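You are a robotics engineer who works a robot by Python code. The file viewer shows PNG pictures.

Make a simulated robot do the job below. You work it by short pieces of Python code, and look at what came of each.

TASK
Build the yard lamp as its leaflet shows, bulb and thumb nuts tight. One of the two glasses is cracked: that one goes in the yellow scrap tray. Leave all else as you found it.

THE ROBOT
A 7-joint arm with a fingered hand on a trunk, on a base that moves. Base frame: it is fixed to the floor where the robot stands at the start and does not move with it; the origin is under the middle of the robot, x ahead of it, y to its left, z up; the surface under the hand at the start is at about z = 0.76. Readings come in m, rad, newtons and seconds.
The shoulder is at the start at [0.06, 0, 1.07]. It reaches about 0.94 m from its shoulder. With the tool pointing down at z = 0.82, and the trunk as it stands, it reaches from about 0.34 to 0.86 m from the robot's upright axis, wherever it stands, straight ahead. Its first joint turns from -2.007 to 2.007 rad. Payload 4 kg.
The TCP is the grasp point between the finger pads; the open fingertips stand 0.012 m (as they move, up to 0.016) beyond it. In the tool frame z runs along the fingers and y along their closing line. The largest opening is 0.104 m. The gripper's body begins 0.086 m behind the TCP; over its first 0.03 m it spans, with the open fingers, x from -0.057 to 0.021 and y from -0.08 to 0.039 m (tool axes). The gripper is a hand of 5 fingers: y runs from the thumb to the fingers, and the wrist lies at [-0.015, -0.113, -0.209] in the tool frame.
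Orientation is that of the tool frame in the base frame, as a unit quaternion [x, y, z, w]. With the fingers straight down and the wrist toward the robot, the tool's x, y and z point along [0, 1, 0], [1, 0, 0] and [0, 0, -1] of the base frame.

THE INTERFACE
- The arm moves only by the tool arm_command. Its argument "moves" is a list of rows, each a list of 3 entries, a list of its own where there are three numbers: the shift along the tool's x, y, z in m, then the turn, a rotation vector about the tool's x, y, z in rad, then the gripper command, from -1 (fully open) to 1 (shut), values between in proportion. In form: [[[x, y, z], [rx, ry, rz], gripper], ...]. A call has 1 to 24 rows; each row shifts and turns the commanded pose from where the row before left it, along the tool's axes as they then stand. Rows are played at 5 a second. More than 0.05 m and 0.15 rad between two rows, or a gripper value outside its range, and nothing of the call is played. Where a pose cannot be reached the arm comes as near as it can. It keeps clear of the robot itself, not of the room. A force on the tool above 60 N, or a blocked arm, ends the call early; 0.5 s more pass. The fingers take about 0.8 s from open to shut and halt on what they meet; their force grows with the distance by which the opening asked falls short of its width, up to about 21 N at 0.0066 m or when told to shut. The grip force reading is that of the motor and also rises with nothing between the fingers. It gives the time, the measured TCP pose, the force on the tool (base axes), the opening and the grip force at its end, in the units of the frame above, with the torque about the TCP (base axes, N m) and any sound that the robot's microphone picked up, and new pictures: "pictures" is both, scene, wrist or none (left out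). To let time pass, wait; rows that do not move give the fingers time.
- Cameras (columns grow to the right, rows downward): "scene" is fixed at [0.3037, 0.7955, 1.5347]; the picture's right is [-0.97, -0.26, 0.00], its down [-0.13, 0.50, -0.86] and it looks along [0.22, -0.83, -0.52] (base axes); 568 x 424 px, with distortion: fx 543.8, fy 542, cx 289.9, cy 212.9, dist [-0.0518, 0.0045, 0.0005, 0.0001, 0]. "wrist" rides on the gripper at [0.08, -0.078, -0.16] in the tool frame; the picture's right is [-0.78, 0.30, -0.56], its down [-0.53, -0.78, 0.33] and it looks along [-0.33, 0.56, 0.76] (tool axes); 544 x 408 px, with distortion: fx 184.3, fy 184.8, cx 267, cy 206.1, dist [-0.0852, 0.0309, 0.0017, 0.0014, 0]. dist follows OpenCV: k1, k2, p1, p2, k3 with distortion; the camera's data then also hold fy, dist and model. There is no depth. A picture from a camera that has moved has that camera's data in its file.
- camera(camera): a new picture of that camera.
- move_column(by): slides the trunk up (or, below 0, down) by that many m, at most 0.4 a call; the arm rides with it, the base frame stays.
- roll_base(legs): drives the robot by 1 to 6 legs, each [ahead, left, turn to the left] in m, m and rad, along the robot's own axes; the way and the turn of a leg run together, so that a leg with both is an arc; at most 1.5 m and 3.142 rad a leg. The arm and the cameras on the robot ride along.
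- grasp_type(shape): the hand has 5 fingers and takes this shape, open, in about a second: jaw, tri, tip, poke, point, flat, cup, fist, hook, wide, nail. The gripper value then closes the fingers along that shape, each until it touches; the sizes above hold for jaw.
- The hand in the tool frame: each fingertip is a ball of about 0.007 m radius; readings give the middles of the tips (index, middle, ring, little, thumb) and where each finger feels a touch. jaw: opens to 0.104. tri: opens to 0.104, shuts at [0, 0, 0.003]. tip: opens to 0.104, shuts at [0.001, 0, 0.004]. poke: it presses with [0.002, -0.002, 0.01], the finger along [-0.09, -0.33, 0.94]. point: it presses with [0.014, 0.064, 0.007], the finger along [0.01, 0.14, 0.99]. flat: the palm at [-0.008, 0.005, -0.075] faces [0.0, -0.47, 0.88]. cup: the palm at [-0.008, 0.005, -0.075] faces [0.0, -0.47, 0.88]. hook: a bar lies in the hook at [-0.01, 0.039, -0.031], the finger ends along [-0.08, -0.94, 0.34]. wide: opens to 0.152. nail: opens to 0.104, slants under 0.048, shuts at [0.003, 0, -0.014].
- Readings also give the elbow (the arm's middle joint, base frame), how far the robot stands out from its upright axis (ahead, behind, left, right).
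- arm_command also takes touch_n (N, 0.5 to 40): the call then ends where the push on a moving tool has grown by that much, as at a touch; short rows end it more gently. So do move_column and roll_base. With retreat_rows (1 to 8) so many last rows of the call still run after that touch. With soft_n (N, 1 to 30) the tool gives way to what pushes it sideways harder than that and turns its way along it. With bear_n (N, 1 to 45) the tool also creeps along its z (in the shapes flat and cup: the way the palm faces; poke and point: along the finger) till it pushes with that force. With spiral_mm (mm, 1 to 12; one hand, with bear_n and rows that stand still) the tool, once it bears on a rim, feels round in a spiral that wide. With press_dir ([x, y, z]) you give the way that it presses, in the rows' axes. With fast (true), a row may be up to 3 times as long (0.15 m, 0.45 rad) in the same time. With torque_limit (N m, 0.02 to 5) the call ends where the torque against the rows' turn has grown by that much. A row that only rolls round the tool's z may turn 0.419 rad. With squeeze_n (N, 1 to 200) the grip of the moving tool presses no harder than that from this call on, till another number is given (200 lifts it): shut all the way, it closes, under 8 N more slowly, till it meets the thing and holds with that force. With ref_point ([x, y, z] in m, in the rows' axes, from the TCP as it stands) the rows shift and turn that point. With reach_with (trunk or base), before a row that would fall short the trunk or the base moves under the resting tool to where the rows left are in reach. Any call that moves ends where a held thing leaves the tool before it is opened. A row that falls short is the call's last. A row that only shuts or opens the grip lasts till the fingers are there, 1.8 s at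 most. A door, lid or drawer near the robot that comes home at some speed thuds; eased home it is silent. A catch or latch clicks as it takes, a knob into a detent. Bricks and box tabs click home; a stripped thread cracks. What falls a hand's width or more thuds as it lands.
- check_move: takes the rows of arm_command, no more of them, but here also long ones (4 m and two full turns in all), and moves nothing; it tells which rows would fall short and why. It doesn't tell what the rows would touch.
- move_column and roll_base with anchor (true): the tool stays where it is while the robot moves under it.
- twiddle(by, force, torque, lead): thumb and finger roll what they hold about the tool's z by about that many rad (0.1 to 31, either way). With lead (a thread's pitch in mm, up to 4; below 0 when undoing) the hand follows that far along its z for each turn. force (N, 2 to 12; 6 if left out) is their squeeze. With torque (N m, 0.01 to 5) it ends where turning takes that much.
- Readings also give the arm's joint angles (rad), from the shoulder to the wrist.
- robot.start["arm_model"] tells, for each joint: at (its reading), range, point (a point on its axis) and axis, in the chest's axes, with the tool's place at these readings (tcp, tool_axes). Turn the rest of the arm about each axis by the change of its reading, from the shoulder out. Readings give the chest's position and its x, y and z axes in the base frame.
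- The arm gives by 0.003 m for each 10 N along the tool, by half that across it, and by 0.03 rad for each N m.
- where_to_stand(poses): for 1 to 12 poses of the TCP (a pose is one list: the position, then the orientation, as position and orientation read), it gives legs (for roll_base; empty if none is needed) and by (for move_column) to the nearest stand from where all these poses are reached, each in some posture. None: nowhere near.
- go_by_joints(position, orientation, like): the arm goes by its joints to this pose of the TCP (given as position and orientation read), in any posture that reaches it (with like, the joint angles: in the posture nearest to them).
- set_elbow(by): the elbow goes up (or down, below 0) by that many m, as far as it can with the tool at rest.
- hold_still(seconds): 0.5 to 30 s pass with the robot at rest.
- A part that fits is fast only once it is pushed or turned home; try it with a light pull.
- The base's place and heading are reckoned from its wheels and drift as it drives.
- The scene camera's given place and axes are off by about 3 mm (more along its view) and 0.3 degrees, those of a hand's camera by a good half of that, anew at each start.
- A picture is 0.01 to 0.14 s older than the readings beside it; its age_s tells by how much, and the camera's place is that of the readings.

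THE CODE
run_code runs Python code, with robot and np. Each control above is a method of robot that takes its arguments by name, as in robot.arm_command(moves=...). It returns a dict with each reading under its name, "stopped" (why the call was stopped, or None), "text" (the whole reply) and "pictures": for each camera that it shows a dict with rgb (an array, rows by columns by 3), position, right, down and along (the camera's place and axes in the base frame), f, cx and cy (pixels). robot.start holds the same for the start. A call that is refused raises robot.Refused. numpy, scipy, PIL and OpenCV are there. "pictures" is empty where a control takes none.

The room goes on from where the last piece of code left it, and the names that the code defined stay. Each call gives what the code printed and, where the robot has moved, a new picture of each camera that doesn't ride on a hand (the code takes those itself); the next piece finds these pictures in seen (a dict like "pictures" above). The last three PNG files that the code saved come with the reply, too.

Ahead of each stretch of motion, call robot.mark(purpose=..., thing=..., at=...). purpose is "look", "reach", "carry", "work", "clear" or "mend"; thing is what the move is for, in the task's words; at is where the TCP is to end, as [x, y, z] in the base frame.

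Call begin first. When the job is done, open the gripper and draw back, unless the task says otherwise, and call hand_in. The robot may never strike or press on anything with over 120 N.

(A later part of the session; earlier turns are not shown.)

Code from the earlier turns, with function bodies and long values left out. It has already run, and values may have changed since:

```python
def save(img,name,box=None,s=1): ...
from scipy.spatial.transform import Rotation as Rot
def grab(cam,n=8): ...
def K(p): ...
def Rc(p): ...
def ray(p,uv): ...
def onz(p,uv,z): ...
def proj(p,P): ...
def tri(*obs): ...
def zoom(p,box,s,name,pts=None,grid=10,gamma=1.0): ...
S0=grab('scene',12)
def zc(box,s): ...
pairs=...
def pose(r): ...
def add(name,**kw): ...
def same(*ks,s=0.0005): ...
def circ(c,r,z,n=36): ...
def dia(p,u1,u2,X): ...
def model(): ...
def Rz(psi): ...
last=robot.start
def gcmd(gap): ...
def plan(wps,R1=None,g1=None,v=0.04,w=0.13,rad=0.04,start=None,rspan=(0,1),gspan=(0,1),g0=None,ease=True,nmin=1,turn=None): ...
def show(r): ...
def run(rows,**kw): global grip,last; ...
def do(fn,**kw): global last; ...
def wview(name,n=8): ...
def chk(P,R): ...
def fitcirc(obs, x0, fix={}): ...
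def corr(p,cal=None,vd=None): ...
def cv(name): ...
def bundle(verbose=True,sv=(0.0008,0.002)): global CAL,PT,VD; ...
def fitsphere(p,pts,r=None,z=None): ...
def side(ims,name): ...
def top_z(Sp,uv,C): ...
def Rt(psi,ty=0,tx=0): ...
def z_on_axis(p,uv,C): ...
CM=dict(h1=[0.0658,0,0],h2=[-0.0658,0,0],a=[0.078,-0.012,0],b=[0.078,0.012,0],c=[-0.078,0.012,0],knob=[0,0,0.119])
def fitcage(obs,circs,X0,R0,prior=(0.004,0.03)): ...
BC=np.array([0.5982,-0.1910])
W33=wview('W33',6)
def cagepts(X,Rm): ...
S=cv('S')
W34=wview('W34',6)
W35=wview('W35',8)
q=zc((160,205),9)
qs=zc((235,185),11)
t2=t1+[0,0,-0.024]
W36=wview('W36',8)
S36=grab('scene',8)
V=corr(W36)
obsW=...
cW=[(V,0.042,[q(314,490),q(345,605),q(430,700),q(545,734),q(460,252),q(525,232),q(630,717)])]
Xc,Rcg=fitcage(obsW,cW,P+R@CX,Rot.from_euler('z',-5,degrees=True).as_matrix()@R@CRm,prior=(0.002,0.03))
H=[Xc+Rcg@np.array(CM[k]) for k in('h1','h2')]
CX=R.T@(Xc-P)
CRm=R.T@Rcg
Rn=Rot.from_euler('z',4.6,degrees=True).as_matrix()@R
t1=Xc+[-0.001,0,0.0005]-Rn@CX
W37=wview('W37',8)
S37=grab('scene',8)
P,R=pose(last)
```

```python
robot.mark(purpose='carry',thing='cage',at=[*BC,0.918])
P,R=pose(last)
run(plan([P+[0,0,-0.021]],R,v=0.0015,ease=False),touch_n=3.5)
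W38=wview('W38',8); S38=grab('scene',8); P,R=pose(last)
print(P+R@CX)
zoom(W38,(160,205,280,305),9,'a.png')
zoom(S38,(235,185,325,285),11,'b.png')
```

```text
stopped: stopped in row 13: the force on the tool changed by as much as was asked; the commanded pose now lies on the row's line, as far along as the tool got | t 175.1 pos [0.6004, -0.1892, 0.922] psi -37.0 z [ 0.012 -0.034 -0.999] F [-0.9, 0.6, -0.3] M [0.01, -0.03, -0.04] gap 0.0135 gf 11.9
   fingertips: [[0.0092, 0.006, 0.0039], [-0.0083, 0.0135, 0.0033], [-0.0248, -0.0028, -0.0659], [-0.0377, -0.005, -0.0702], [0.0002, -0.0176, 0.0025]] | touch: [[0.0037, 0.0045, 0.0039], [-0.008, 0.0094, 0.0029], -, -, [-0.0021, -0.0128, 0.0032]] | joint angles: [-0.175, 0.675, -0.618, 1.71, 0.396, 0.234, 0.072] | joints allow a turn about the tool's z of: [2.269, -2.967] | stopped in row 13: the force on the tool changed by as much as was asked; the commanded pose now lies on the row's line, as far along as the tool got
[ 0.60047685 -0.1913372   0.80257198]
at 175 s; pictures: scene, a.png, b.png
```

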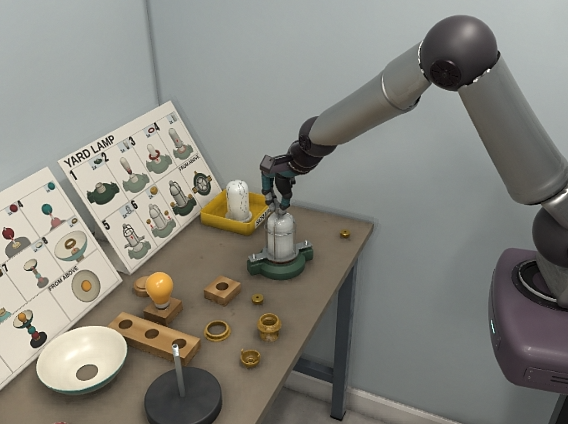

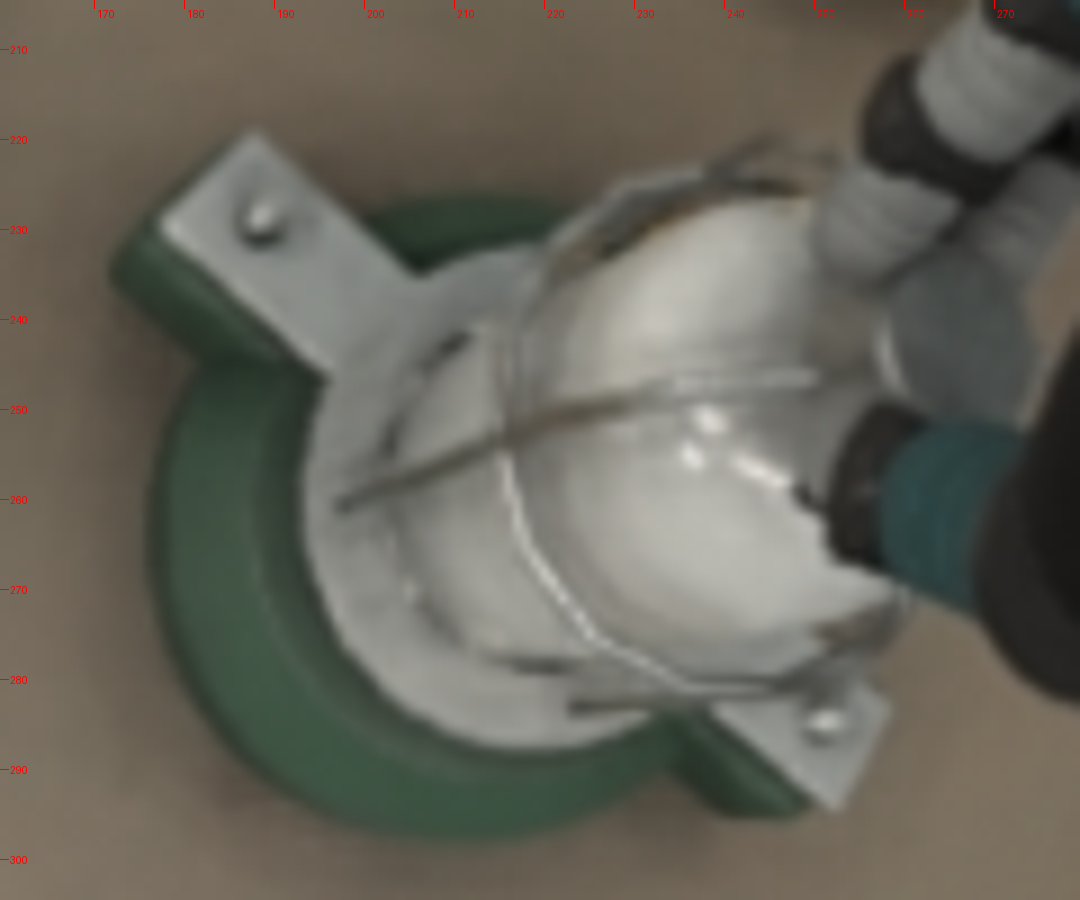

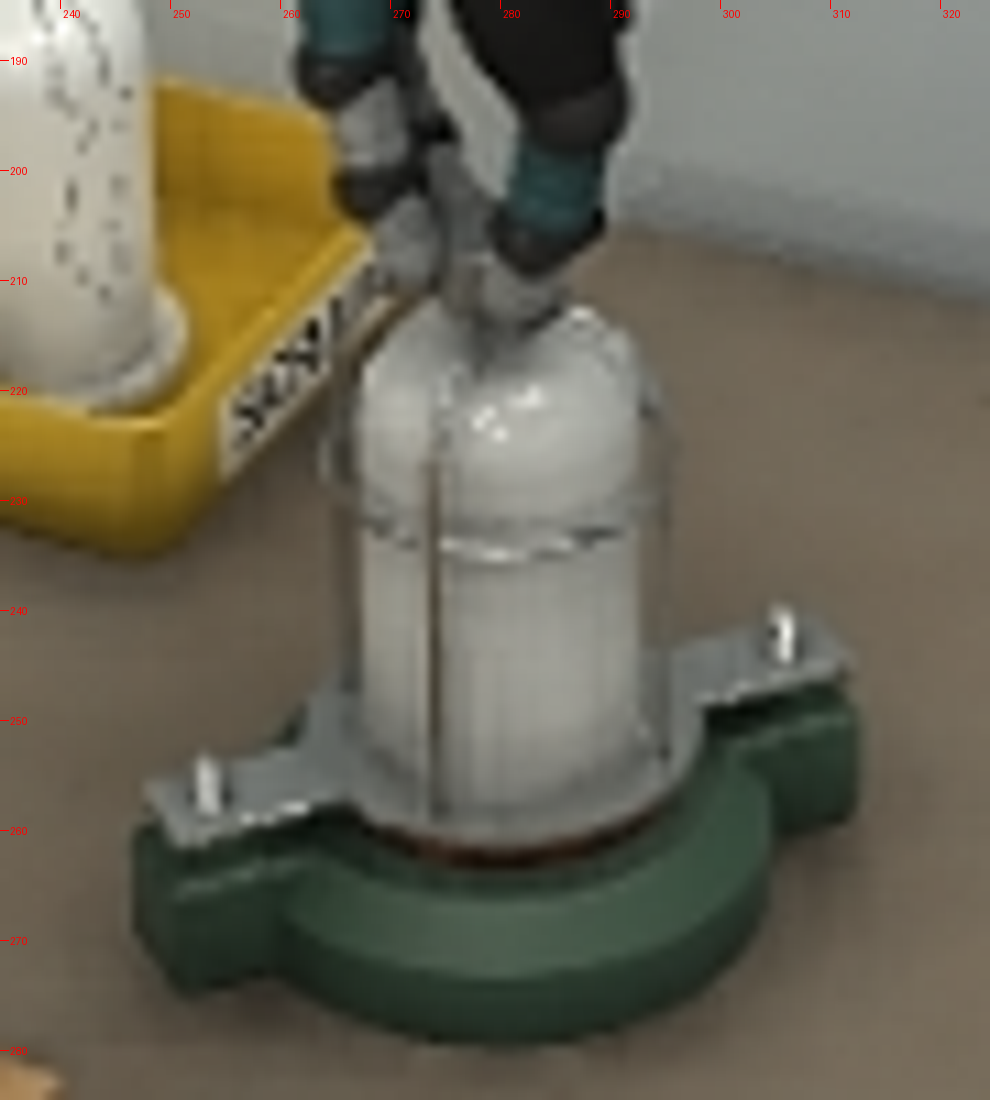

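```python
P,R=pose(last)
robot.mark(purpose='clear',thing='cage',at=[P[0],P[1],0.95])
run([[[0,0,0.0007],[0,0,0],gcmd(0.024)],[[0,0,0],[0,0,0],gcmd(0.04)],[[0,0,0],[0,0,0],gcmd(0.04)]])
N2=PT['nut2'].copy(); RN=Rz(-48)
robot.mark(purpose='reach',thing='thumb nut',at=[N2[0],N2[1],0.7745])
run(plan([[P[0],P[1],0.96],[0.50,-0.32,0.93],[N2[0],N2[1],0.86],[N2[0],N2[1],0.805]],RN,v=0.04,rad=0.025,rspan=(0.15,0.7)))
do(robot.grasp_type,shape='tip'); grip=-1.0
W39=wview('W39',8); S39=grab('scene',8); P,R=pose(last)
tips=P+np.array(last['fingertips'])@R.T
zoom(W39,(215,215,285,280),12,'a.png',pts=proj(corr(W39),np.vstack([circ(N2,.012,N2[2],16),N2])))
zoom(S39,(235,170,385,290),7,'b.png',pts=proj(cv('S'),tips))
zoom(W39,(0,0,544,408),2,'c.png',grid=50)
```

```text
stopped: None | t 176.9 pos [0.6023, -0.1904, 0.9204] psi -36.9 z [ 0.014 -0.033 -0.999] F [0.6, -0.4, -0.5] M [-0.03, 0.01, -0.01] gap 0.0402 gf 0.0
   mean force: [-0.09, 0.26, 0.38] | fingertips: [[0.009, 0.0269, 0.0033], [-0.0095, 0.0272, 0.0043], [-0.0245, -0.007, -0.0557], [-0.0367, -0.0077, -0.063], [0.0006, -0.0287, 0.0025]] | joint angles: [-0.169, 0.677, -0.613, 1.709, 0.398, 0.23, 0.07] | joints allow a turn about the tool's z of: [2.269, -2.967]
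stopped: None | t 179.4 pos [0.4747, -0.3555, 0.8066] psi -48.3 z [-0.002 -0.001 -1.   ] F [0.1, -0.8, -0.1] M [0.0, 0.01, -0.07] gap 0.0401 gf 0.0
   fingertips: [[0.009, 0.0269, 0.0033], [-0.0095, 0.0272, 0.0043], [-0.0249, -0.0073, -0.0544], [-0.0359, -0.0087, -0.0626], [0.0006, -0.0287, 0.0025]] | joint angles: [0.649, 0.791, -0.073, 1.812, 0.428, -0.108, -0.281] | joints allow a turn about the tool's z of: [3.142, -3.491]
stopped: None | t 180.3 pos [0.4745, -0.3555, 0.8066] psi -48.3 z [-0.002 -0.001 -1.   ] F [-0.6, 0.2, 0.2] M [0.04, 0.03, 0.01] gap 0.1008 gf 0.1
   fingertips: [[0.0015, 0.0554, 0.0033], [-0.0088, -0.0028, -0.0426], [-0.0249, -0.0073, -0.0544], [-0.0359, -0.0087, -0.0626], [0.0004, -0.0576, 0.0014]] | joint angles: [0.649, 0.791, -0.073, 1.812, 0.428, -0.108, -0.281]
at 180 s; pictures: scene, a.png, b.png, c.png
```

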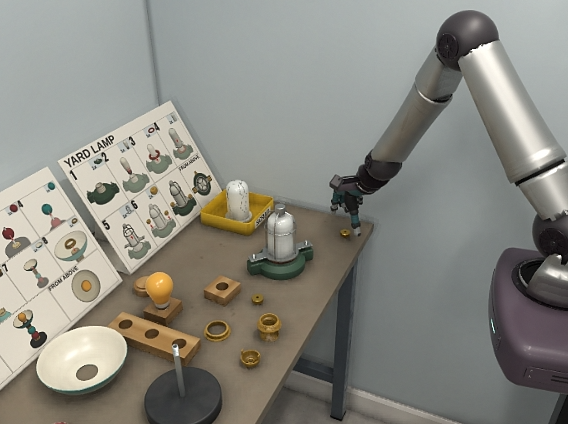

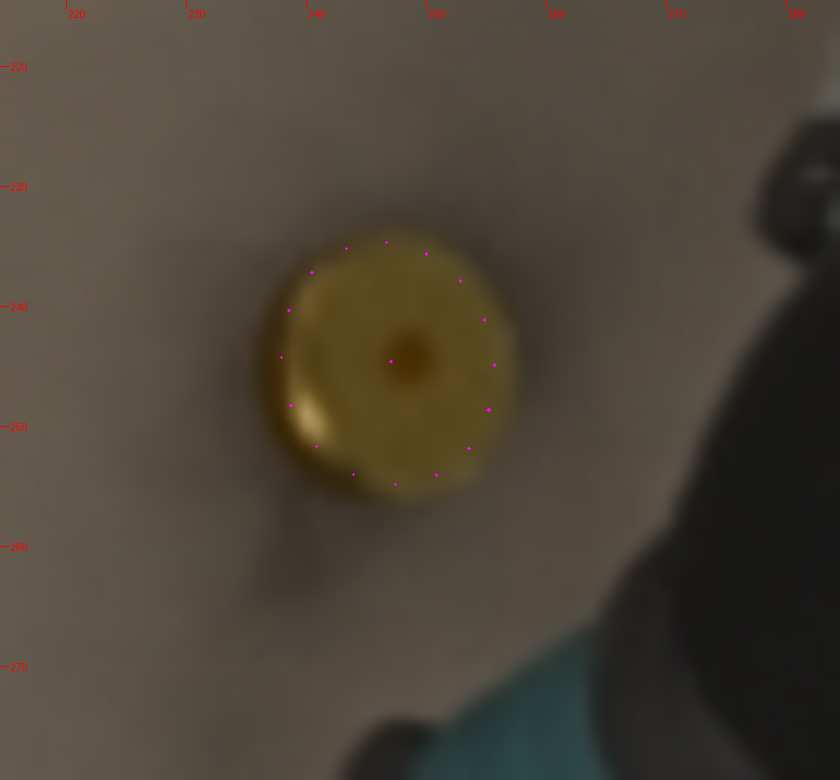

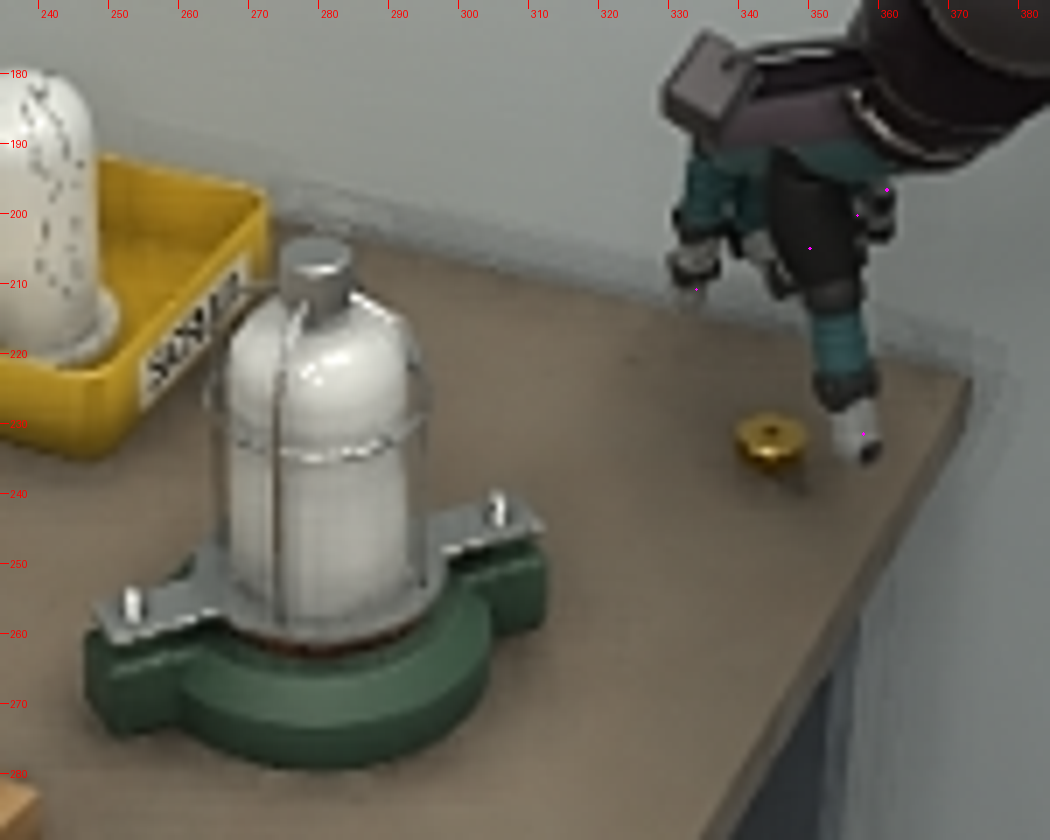

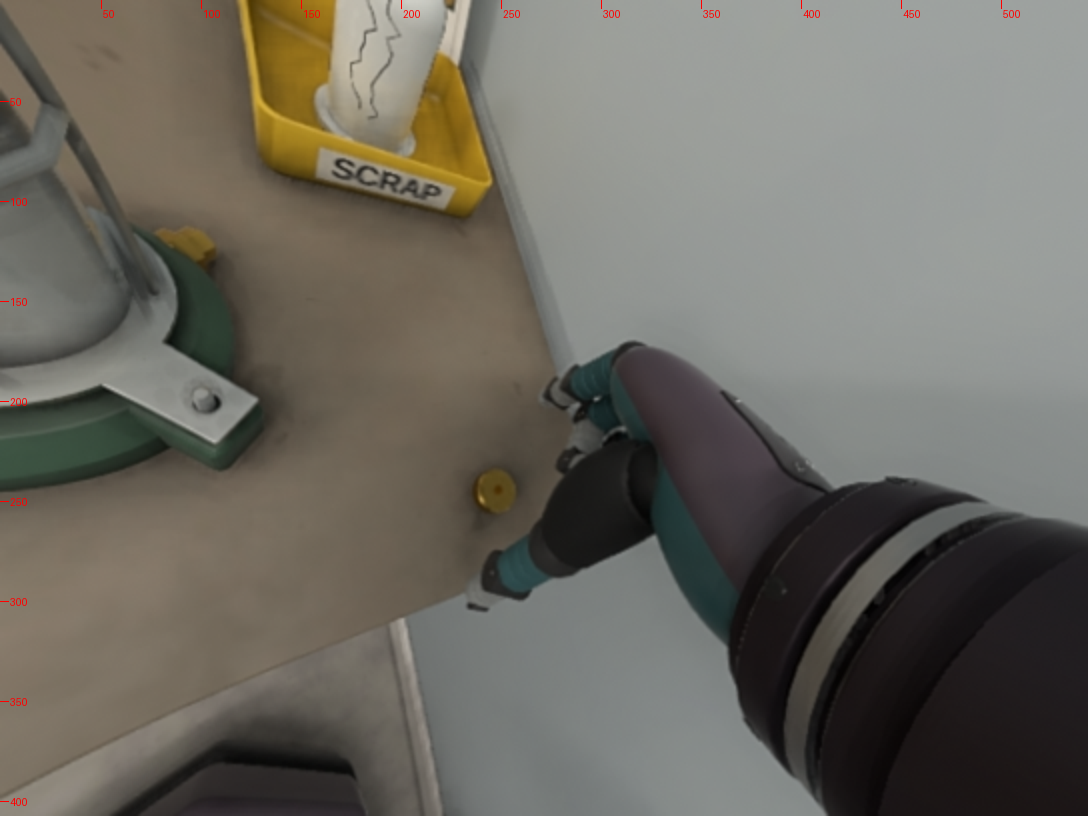

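```python
q=zc((215,215),12); V=corr(W39)
N2=onz(V,q(409,358),0.7737); print(N2)
fitcirc([(V,[q(400,229),q(470,260),q(519,360),q(490,470),q(420,503),q(285,340),q(320,262)])],[*N2,.012],{2:.773})
print(tri((V,q(409,358)),(cv('W0'),pairs['nut2'][1]),(cv('S'),pairs['nut2'][0]),(corr(W33),zc((150,190),7)(859,721)),(corr(W34),zc((150,190),7)(893,759))))
tgt=np.r_[N2[:2],0.7752]-RN@np.array([0.0005,0.0003,0])
run(plan([[tgt[0],tgt[1],0.79],tgt],RN,g1=gcmd(0.04),v=0.011,gspan=(0,0.7))); print(tgt)
W40=wview('W40',8); S40=grab('scene',8); P,R=pose(last)
tips=P+np.array(last['fingertips'])@R.T; print(tips.round(4))
zoom(W40,(225,200,300,290),10,'a.png',pts=proj(corr(W40),np.vstack([circ(N2,.012,N2[2],16),N2,tips])),gamma=0.7)
zoom(S40,(320,205,370,250),16,'b.png',pts=proj(cv('S'),tips))
```

```text
[ 0.47447952 -0.35489265  0.7737    ]
[ 0.474  -0.3548  0.773   0.0136] rms px 0.11
(array([ 0.475 , -0.3544,  0.7727]), [0.001, 0.001, 0.0003, 0.0005, 0.001])
stopped: None | t 182.6 pos [0.4724, -0.3517, 0.7739] psi -47.8 z [-0.002 -0.001 -1.   ] F [1.0, 0.7, 0.2] M [-0.01, -0.04, 0.0] gap 0.0413 gf 0.1
   fingertips: [[-0.0003, 0.0276, 0.0037], [-0.0093, -0.004, -0.0468], [-0.0249, -0.0073, -0.0544], [-0.0356, -0.0086, -0.0613], [0.0001, -0.0282, 0.0022]] | joint angles: [0.691, 0.871, -0.017, 1.798, 0.394, -0.18, -0.276] | joints allow a turn about the tool's z of: [3.142, -3.491]
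[ 0.47390721 -0.35500427  0.7752    ]
[[ 0.4907 -0.3724  0.7702]
 [ 0.4629 -0.3549  0.8207]
 [ 0.4492 -0.363   0.8284]
 [ 0.4404 -0.3692  0.8353]
 [ 0.4535 -0.3307  0.7717]]
at 183 s; pictures: scene, a.png, b.png
```

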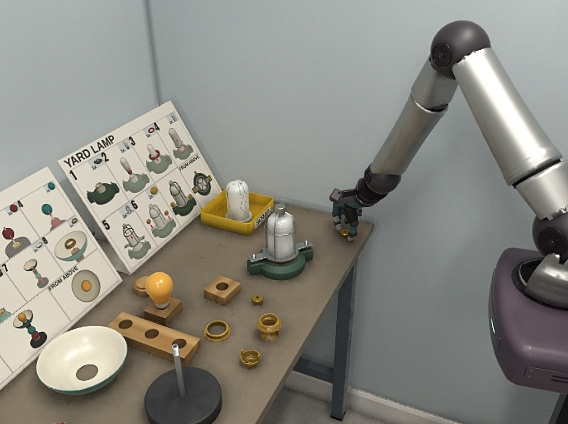

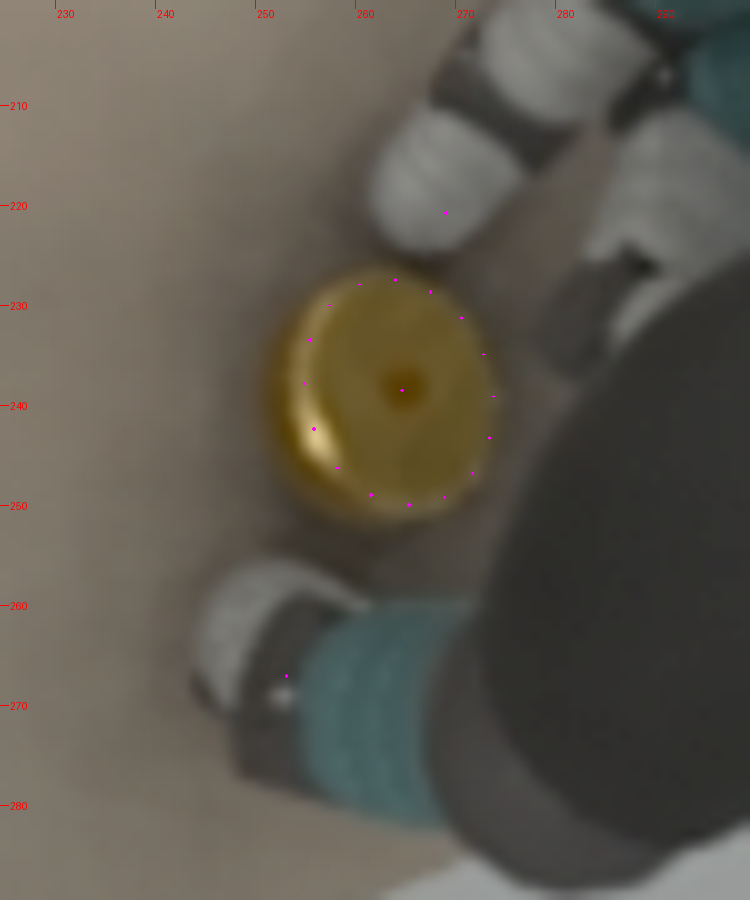

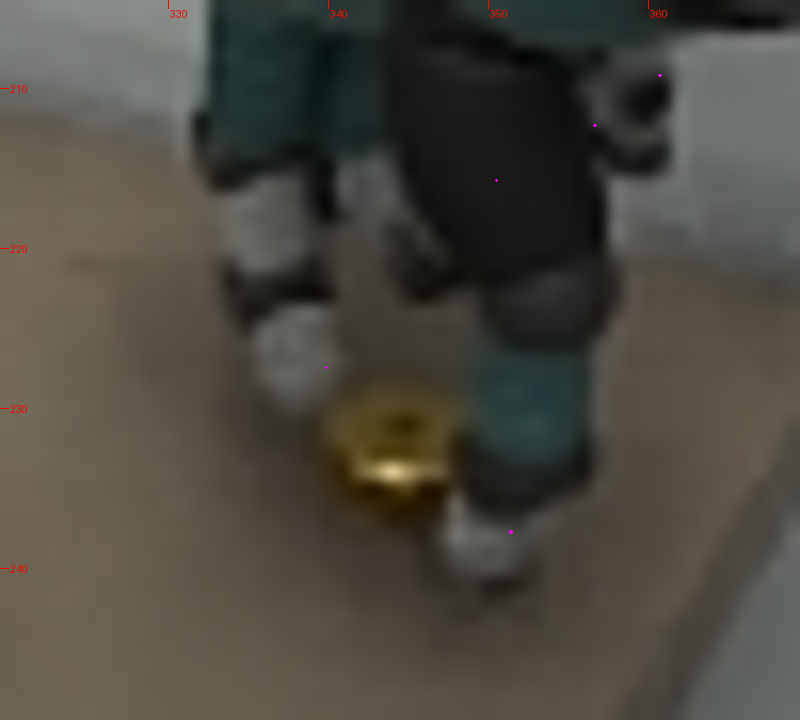

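```python
run([[[-0.0032,0.003,0],[0,0,0],gcmd(0.036)],[[0,0,0],[0,0,0],gcmd(0.036)],[[0,0,0],[0,0,0],gcmd(0.036)]])
W41=wview('W41',8); S41=grab('scene',8); P,R=pose(last)
tips=P+np.array(last['fingertips'])@R.T; print(tips.round(4),R.T@(N2-P))
zoom(W41,(225,200,300,290),10,'a.png',pts=proj(corr(W41),np.vstack([circ(N2,.012,N2[2],16),N2,tips])),gamma=0.7)
zoom(S41,(320,205,370,250),16,'b.png',pts=proj(cv('S'),tips))
```

```text
stopped: None | t 183.3 pos [0.4728, -0.3548, 0.7748] psi -47.8 z [-0.002 -0.001 -1.   ] F [1.0, -0.6, -0.2] M [0.02, 0.01, 0.02] gap 0.0387 gf 0.1
   mean force: [0.24, -0.29, 0.05] | fingertips: [[-0.0001, 0.0255, 0.0032], [-0.0093, -0.004, -0.0468], [-0.0251, -0.0067, -0.0551], [-0.0361, -0.0082, -0.0621], [-0.0002, -0.0253, 0.0034]] | joint angles: [0.702, 0.873, -0.016, 1.789, 0.387, -0.175, -0.278] | joints allow a turn about the tool's z of: [3.142, -3.491]
[[ 0.4898 -0.3738  0.7716]
 [ 0.4633 -0.358   0.8216]
 [ 0.4498 -0.3667  0.83  ]
 [ 0.4407 -0.3729  0.837 ]
 [ 0.4557 -0.3362  0.7714]] [0.00118405 0.00119756 0.00109693]
at 183 s; pictures: scene, a.png, b.png
```

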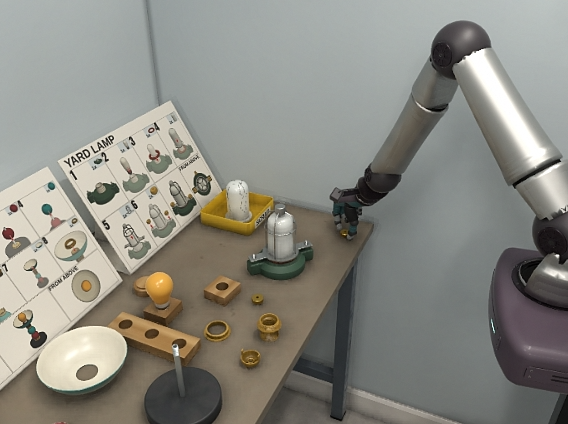

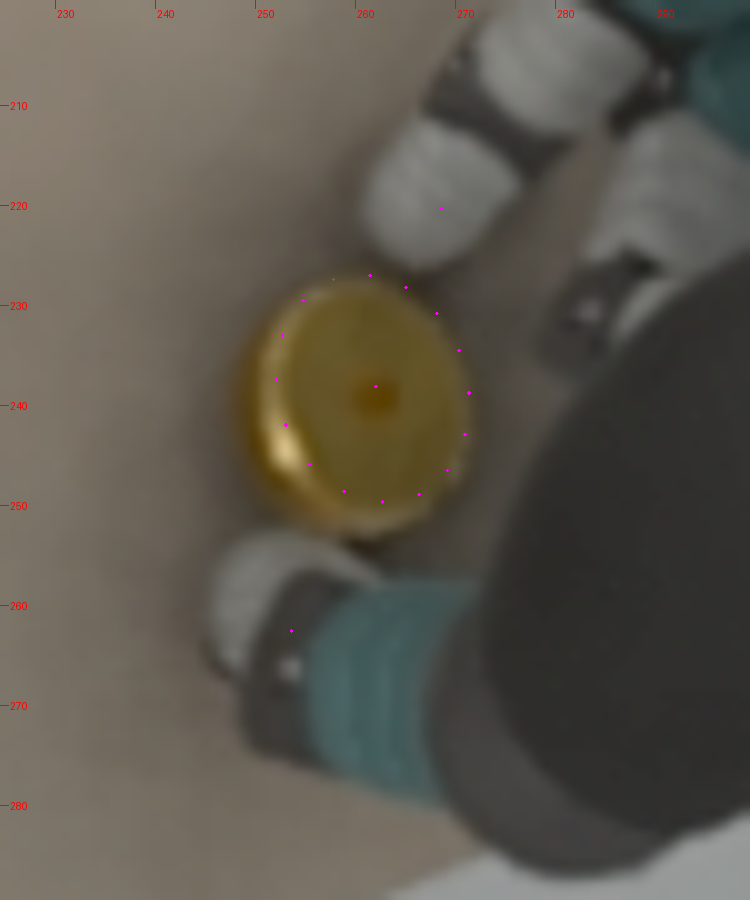

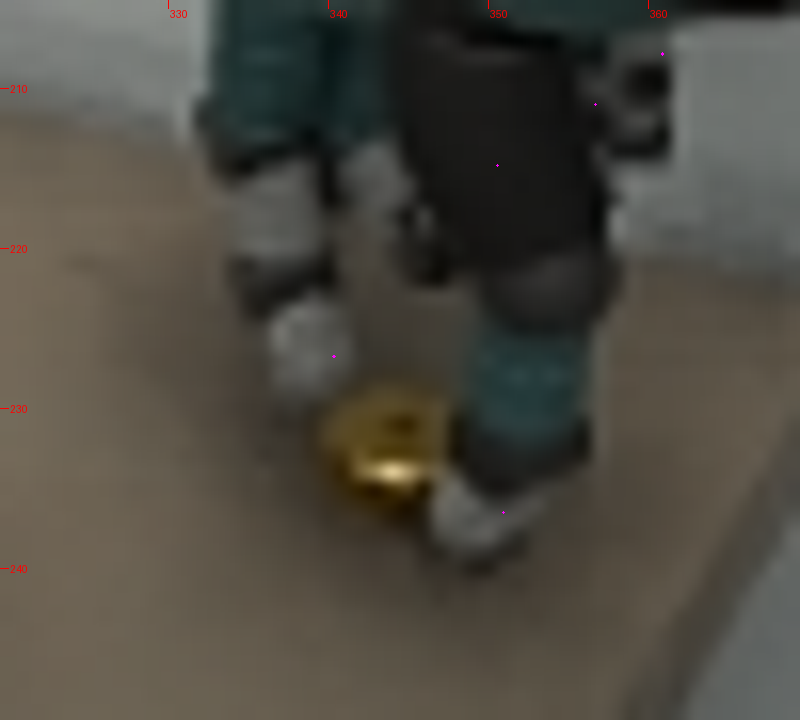

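```python
run([[[-0.0012,0,0.0011],[0,0,0],gcmd(0.036)],[[0,0,0],[0,0,0],1.0],[[0,0,0],[0,0,0],1.0]],squeeze_n=8)
W42=wview('W42',8); P,R=pose(last)
tips=P+np.array(last['fingertips'])@R.T; print(tips.round(4),R.T@(N2-P))
zoom(W42,(225,200,300,290),10,'a.png',gamma=0.7)
```

```text
stopped: None | t 185.1 pos [0.4734, -0.3554, 0.7733] psi -47.8 z [-0.002 -0.001 -1.   ] F [-0.1, -0.7, 0.3] M [0.01, -0.01, 0.01] gap 0.0252 gf 8.0
   mean force: [-0.11, 0.01, 0.23] | fingertips: [[0.0, 0.0181, 0.0026], [-0.0088, -0.0041, -0.0513], [-0.025, -0.0071, -0.0609], [-0.0363, -0.0079, -0.0662], [0.0002, -0.0181, 0.002]] | touch: [[0.0001, 0.014, 0.0034], -, -, -, [0.0006, -0.0121, 0.0023]] | joint angles: [0.705, 0.878, -0.012, 1.789, 0.384, -0.18, -0.276] | joints allow a turn about the tool's z of: [3.142, -3.491]
[[ 0.4856 -0.3688  0.7707]
 [ 0.4642 -0.3582  0.8246]
 [ 0.4502 -0.3669  0.8343]
 [ 0.4413 -0.3739  0.8396]
 [ 0.4614 -0.3419  0.7713]] [ 0.00113978  0.00034897 -0.00040238]
at 185 s; pictures: scene, a.png
```

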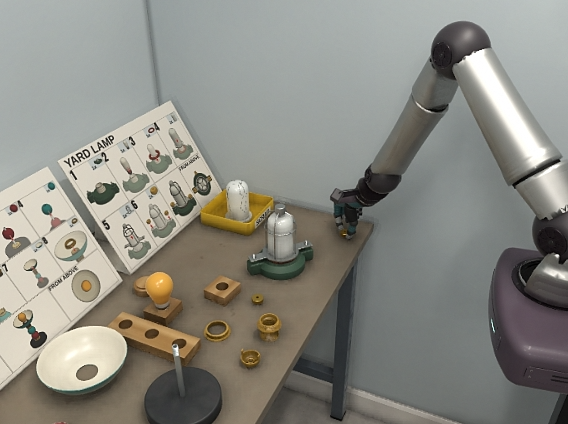

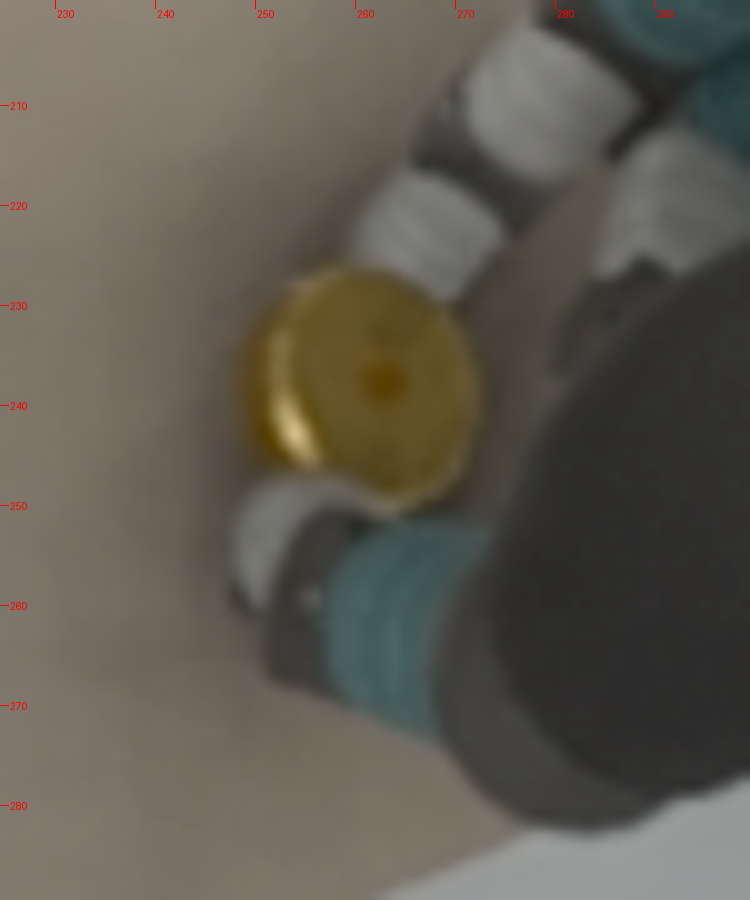

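```python
ST2=np.array([0.5475,-0.2325]); RN2=Rz(-51)
robot.mark(purpose='carry',thing='thumb nut',at=[*ST2,0.824])
P,R=pose(last)
tgt=np.r_[ST2,0.848]-RN2@np.array([0.003,0.001,0])
run(plan([[P[0],P[1],0.81],[tgt[0]-0.02,tgt[1]-0.025,0.85],tgt],RN2,v=0.028,rad=0.03,rspan=(0.2,0.8))); print(tgt)
W43=wview('W43',8); S43=grab('scene',8); P,R=pose(last)
zoom(W43,(205,205,290,290),11,'a.png',gamma=0.8)
zoom(S43,(255,180,335,270),11,'b.png')
```

```text
stopped: None | t 188.1 pos [0.5432, -0.2359, 0.8493] psi -50.8 z [-0.003  0.003 -1.   ] F [0.6, -0.3, -0.9] M [0.0, 0.0, -0.01] gap 0.025 gf 8.1
   fingertips: [[0.0, 0.0181, 0.0026], [-0.0083, -0.0022, -0.0594], [-0.0252, -0.0048, -0.0659], [-0.0368, -0.0046, -0.0691], [0.0002, -0.0181, 0.002]] | touch: [[0.0002, 0.0137, 0.0033], -, -, -, [0.0003, -0.0122, 0.0021]] | joint angles: [-0.113, 0.798, -0.635, 1.824, 0.696, 0.105, -0.024] | joints allow a turn about the tool's z of: [2.793, -3.84]
[ 0.54453924 -0.23361082  0.848     ]
at 188 s; pictures: scene, a.png, b.png
```

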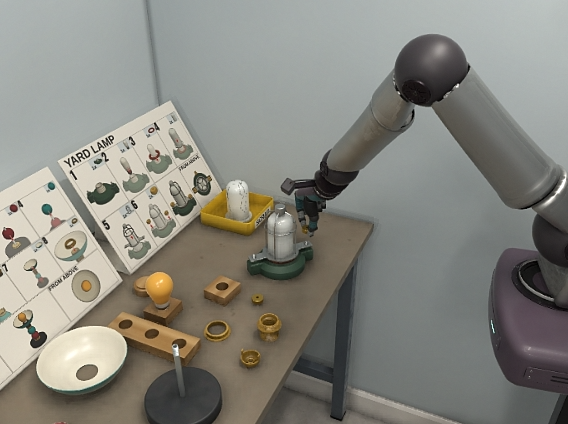

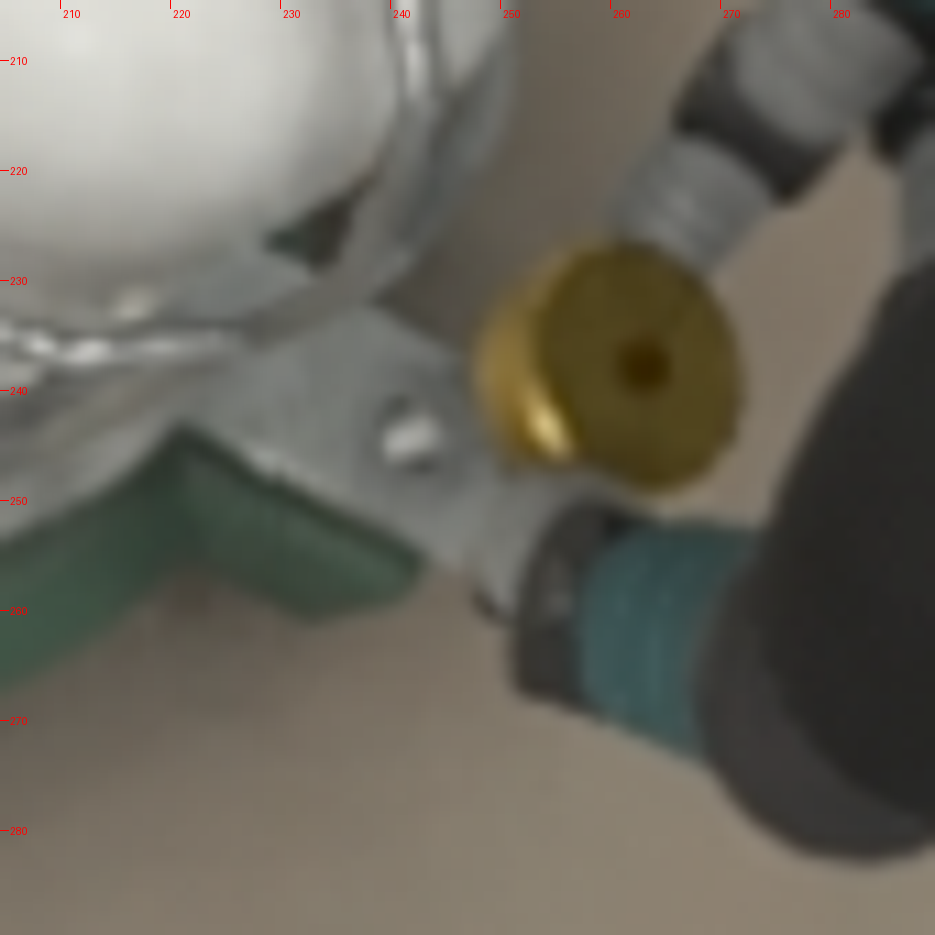

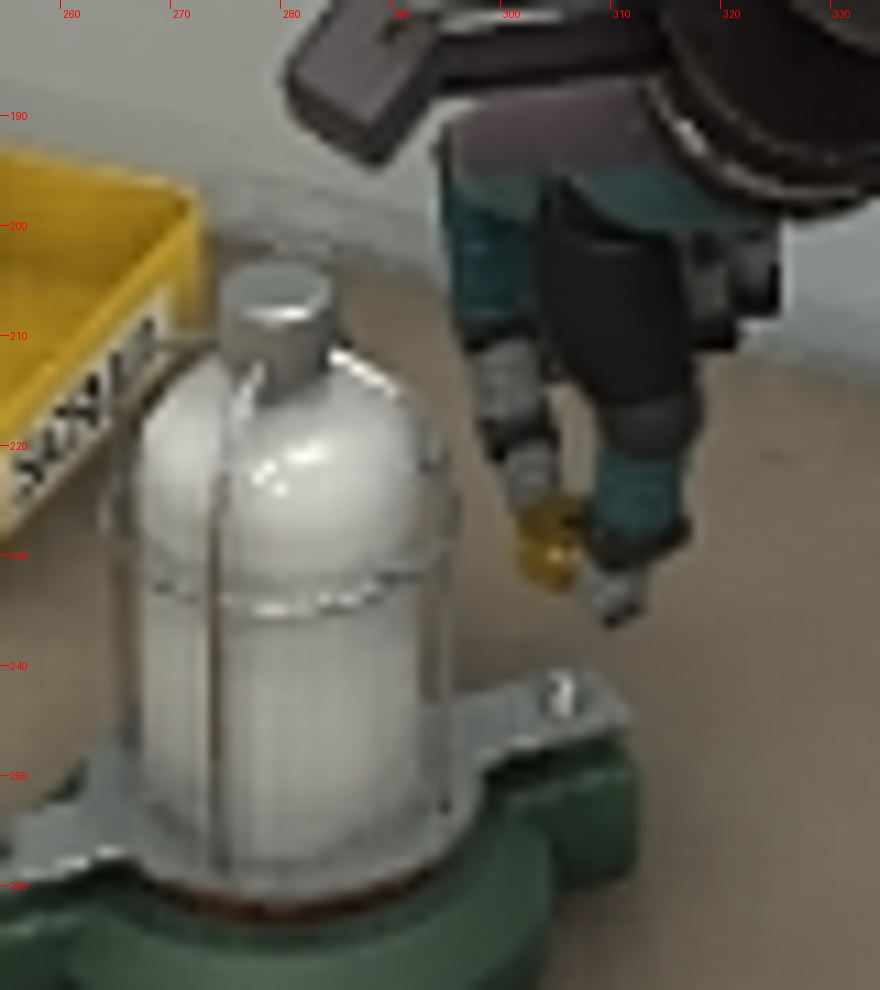

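```python
W43=wview('W43',24); S43=grab('scene',24)
bx=(244,222,278,258)
side([zoom(W41,bx,14,None,gamma=0.7),zoom(W42,bx,14,None,gamma=0.7),zoom(W43,bx,14,None,gamma=0.7)],'a.png')
side([zoom(S43,(294,218,320,250),22,None,gamma=0.8),zoom(S0,(244,286,270,312),22,None,gamma=0.8)],'b.png')
```

```text
at 188 s; pictures: a.png, b.png
```

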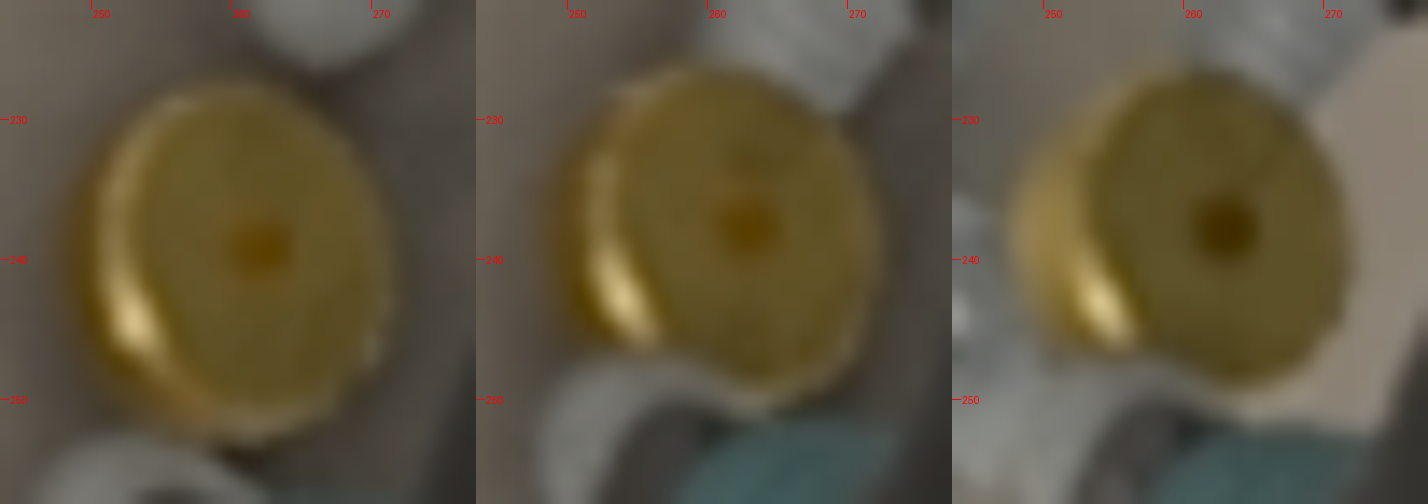

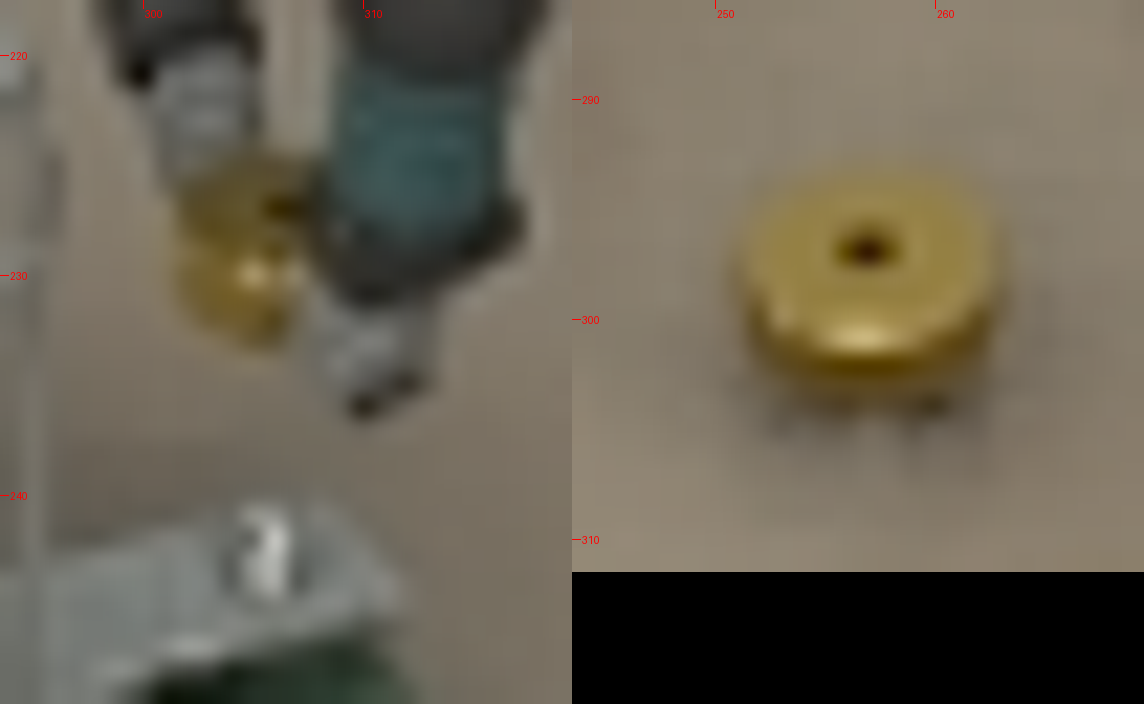

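```python
V=corr(W43); P,R=pose(last)
def in_tool(V,uv,zt,P,R):
    o,dv=ray(V,uv); o=R.T@(o-P); dv=R.T@dv; return o+dv*(zt-o[2])/dv[2]
NT=in_tool(V,(263.07,237.93),0.0,P,R); print('nut top in tool',NT)
q=zc((205,205),11)
print('stud top',onz(V,q(424,434),0.8125),'base',onz(V,q(400,442),0.802),'hole',onz(V,q(404,436),0.8018))
print('nut axis now',P+R@NT)
S=cv('S'); qq=zc((294,218),22)
print('scene: nut hole',onz(S,qq(292,207),(P+R@NT)[2]),'stud top',onz(S,qq(266,522),0.8125),'stud base',onz(S,qq(266,585),0.802))
print(tri((V,q(424,434)),(S,qq(266,522))),tri((V,(263.07,237.93)),(S,qq(292,207))))
zoom(W43,(230,232,254,256),30,'a.png',pts=proj(V,[[*ST2,z] for z in (0.802,0.807,0.8125)]),grid=5)
```

```text
nut top in tool [ 0.00279677 -0.00174291  0.        ]
stud top [ 0.54617455 -0.22879148  0.8125    ] base [ 0.54607871 -0.23135854  0.802     ] hole [ 0.54647227 -0.23222568  0.8018    ]
nut axis now [ 0.54426831 -0.23278257  0.84930622]
scene: nut hole [ 0.54636692 -0.23328739  0.84930622] stud top [ 0.54721632 -0.22759379  0.8125    ] stud base [ 0.54785169 -0.23084741  0.802     ]
(array([ 0.5468, -0.2286,  0.8121]), [0.0007, 0.0007]) (array([ 0.5451, -0.2307,  0.8515]), [0.0008, 0.0008])
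at 188 s; pictures: a.png
```

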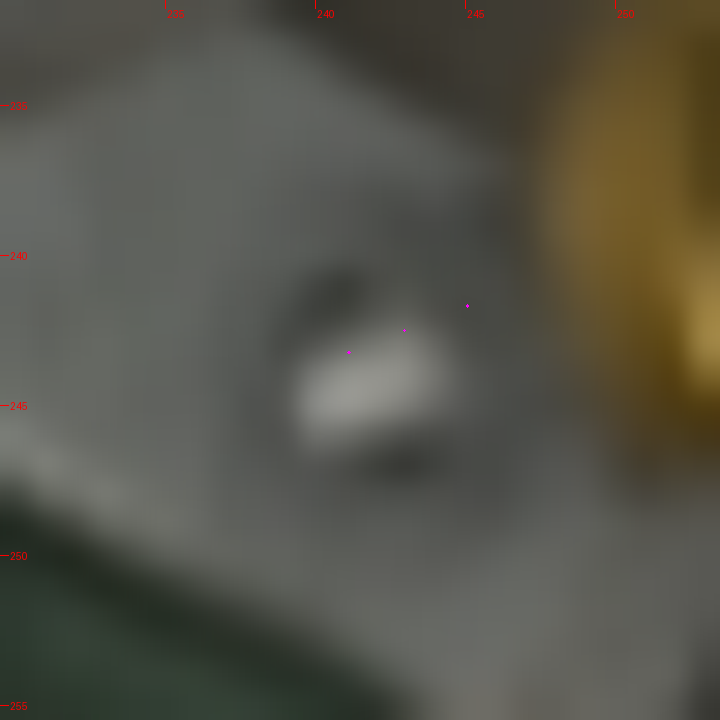

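```python
ST2=np.array([0.5462,-0.2323])
t1=np.r_[ST2,0.828]-R@NT
run(plan([[t1[0],t1[1],0.84],t1],R,v=0.006)); print(t1)
W44=wview('W44',16); S44=grab('scene',16); P,R=pose(last); print(P+R@NT)
side([zoom(W43,(215,215,280,275),9,None,gamma=0.8),zoom(W44,(215,215,280,275),9,None,gamma=0.8)],'a.png')
zoom(S44,(290,222,322,256),22,'b.png',gamma=0.8)
```

```text
stopped: None | t 189.7 pos [0.5459, -0.2342, 0.8282] psi -50.8 z [-0.003  0.003 -1.   ] F [-0.4, 0.4, -0.8] M [0.0, -0.01, -0.01] gap 0.0236 gf 8.0
   fingertips: [[0.0, 0.0181, 0.0026], [-0.0083, -0.0022, -0.0594], [-0.0252, -0.0048, -0.0659], [-0.0368, -0.0046, -0.0691], [0.0011, -0.0179, 0.0028]] | touch: [[-0.0003, 0.0135, 0.0022], -, -, -, [0.0009, -0.0119, 0.003]] | joint angles: [-0.073, 0.836, -0.576, 1.813, 0.703, 0.056, -0.026] | joints allow a turn about the tool's z of: [2.793, -3.84]
[ 0.54513169 -0.23541743  0.82799378]
[ 0.54696831 -0.23108257  0.82820622]
at 190 s; pictures: scene, a.png, b.png
```

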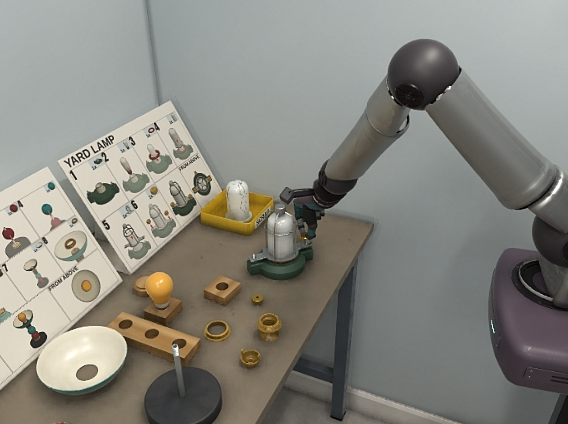

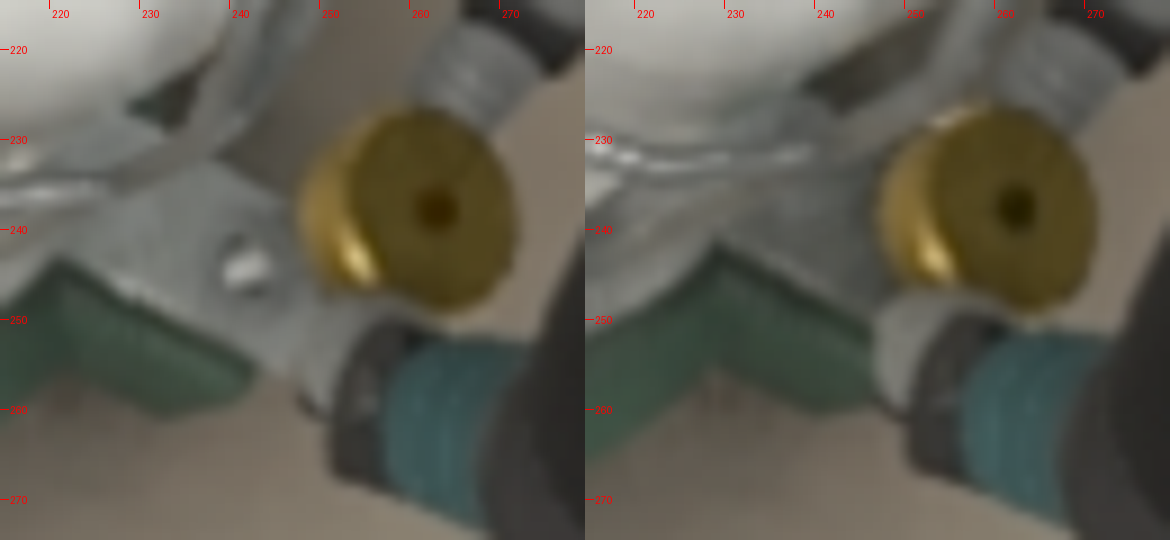

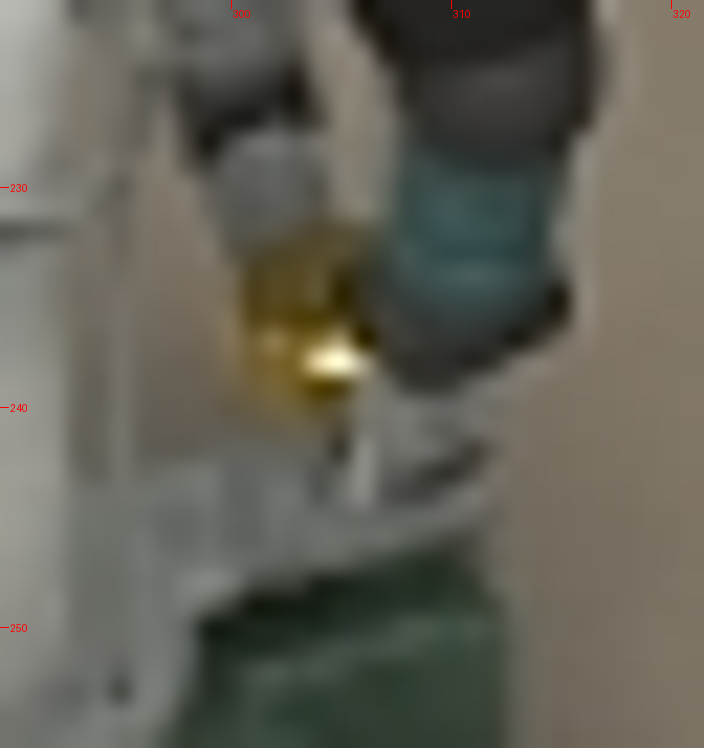

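```python
q=zc((215,215),9); V44=corr(W44)
c43=onz(corr(W43),q(62,257),0.8018); c44=onz(V44,q(132,240),0.8018); print(c43,c44)
NT=in_tool(V44,q(431,207),0.0,P,R); nut=P+R@NT
stud=ST2+(c44-c43)[:2]; print('nut',nut,'stud',stud,'err',nut[:2]-stud)
```

```text
[ 0.55767451 -0.20915692  0.8018    ] [ 0.55947479 -0.21006979  0.8018    ]
nut [ 0.54855265 -0.23350425  0.8281936 ] stud [ 0.54800028 -0.23321288] err [ 0.00055237 -0.00029137]
at 190 s; pictures: none, as the robot has not moved
```

```python
run(plan([P+[-0.0004,0.0002,-0.013]],R,v=0.001,ease=False),touch_n=2.5)
W45=wview('W45',16); S45=grab('scene',16); P,R=pose(last); print(P+R@NT)
side([zoom(W44,(215,215,280,275),9,None,gamma=0.8),zoom(W45,(215,215,280,275),9,None,gamma=0.8)],'a.png')
side([zoom(S44,(290,222,322,256),18,None,gamma=0.8),zoom(S45,(290,222,322,256),18,None,gamma=0.8)],'b.png')
```

```text
stopped: stopped in row 11: the force on the tool changed by as much as was asked; the commanded pose now lies on the row's line, as far along as the tool got | t 192.3 pos [0.5458, -0.235, 0.8206] psi -50.8 z [-0.004  0.005 -1.   ] F [0.1, 0.1, 1.3] M [0.02, -0.01, -0.02] gap 0.024 gf 8.1
   fingertips: [[0.0005, 0.0166, 0.0027], [-0.0083, -0.0022, -0.0594], [-0.0252, -0.0048, -0.0659], [-0.0368, -0.0046, -0.0691], [0.0001, -0.0178, 0.0026]] | touch: [[-0.0003, 0.0137, 0.0025], -, -, -, [0.0009, -0.0126, 0.0034]] | joint angles: [-0.056, 0.846, -0.555, 1.808, 0.703, 0.04, -0.028] | joints allow a turn about the tool's z of: [2.793, -3.84] | stopped in row 11: the force on the tool changed by as much as was asked; the commanded pose now lies on the row's line, as far along as the tool got
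[ 0.54845265 -0.23430424  0.82059313]
at 192 s; pictures: scene, a.png, b.png
```

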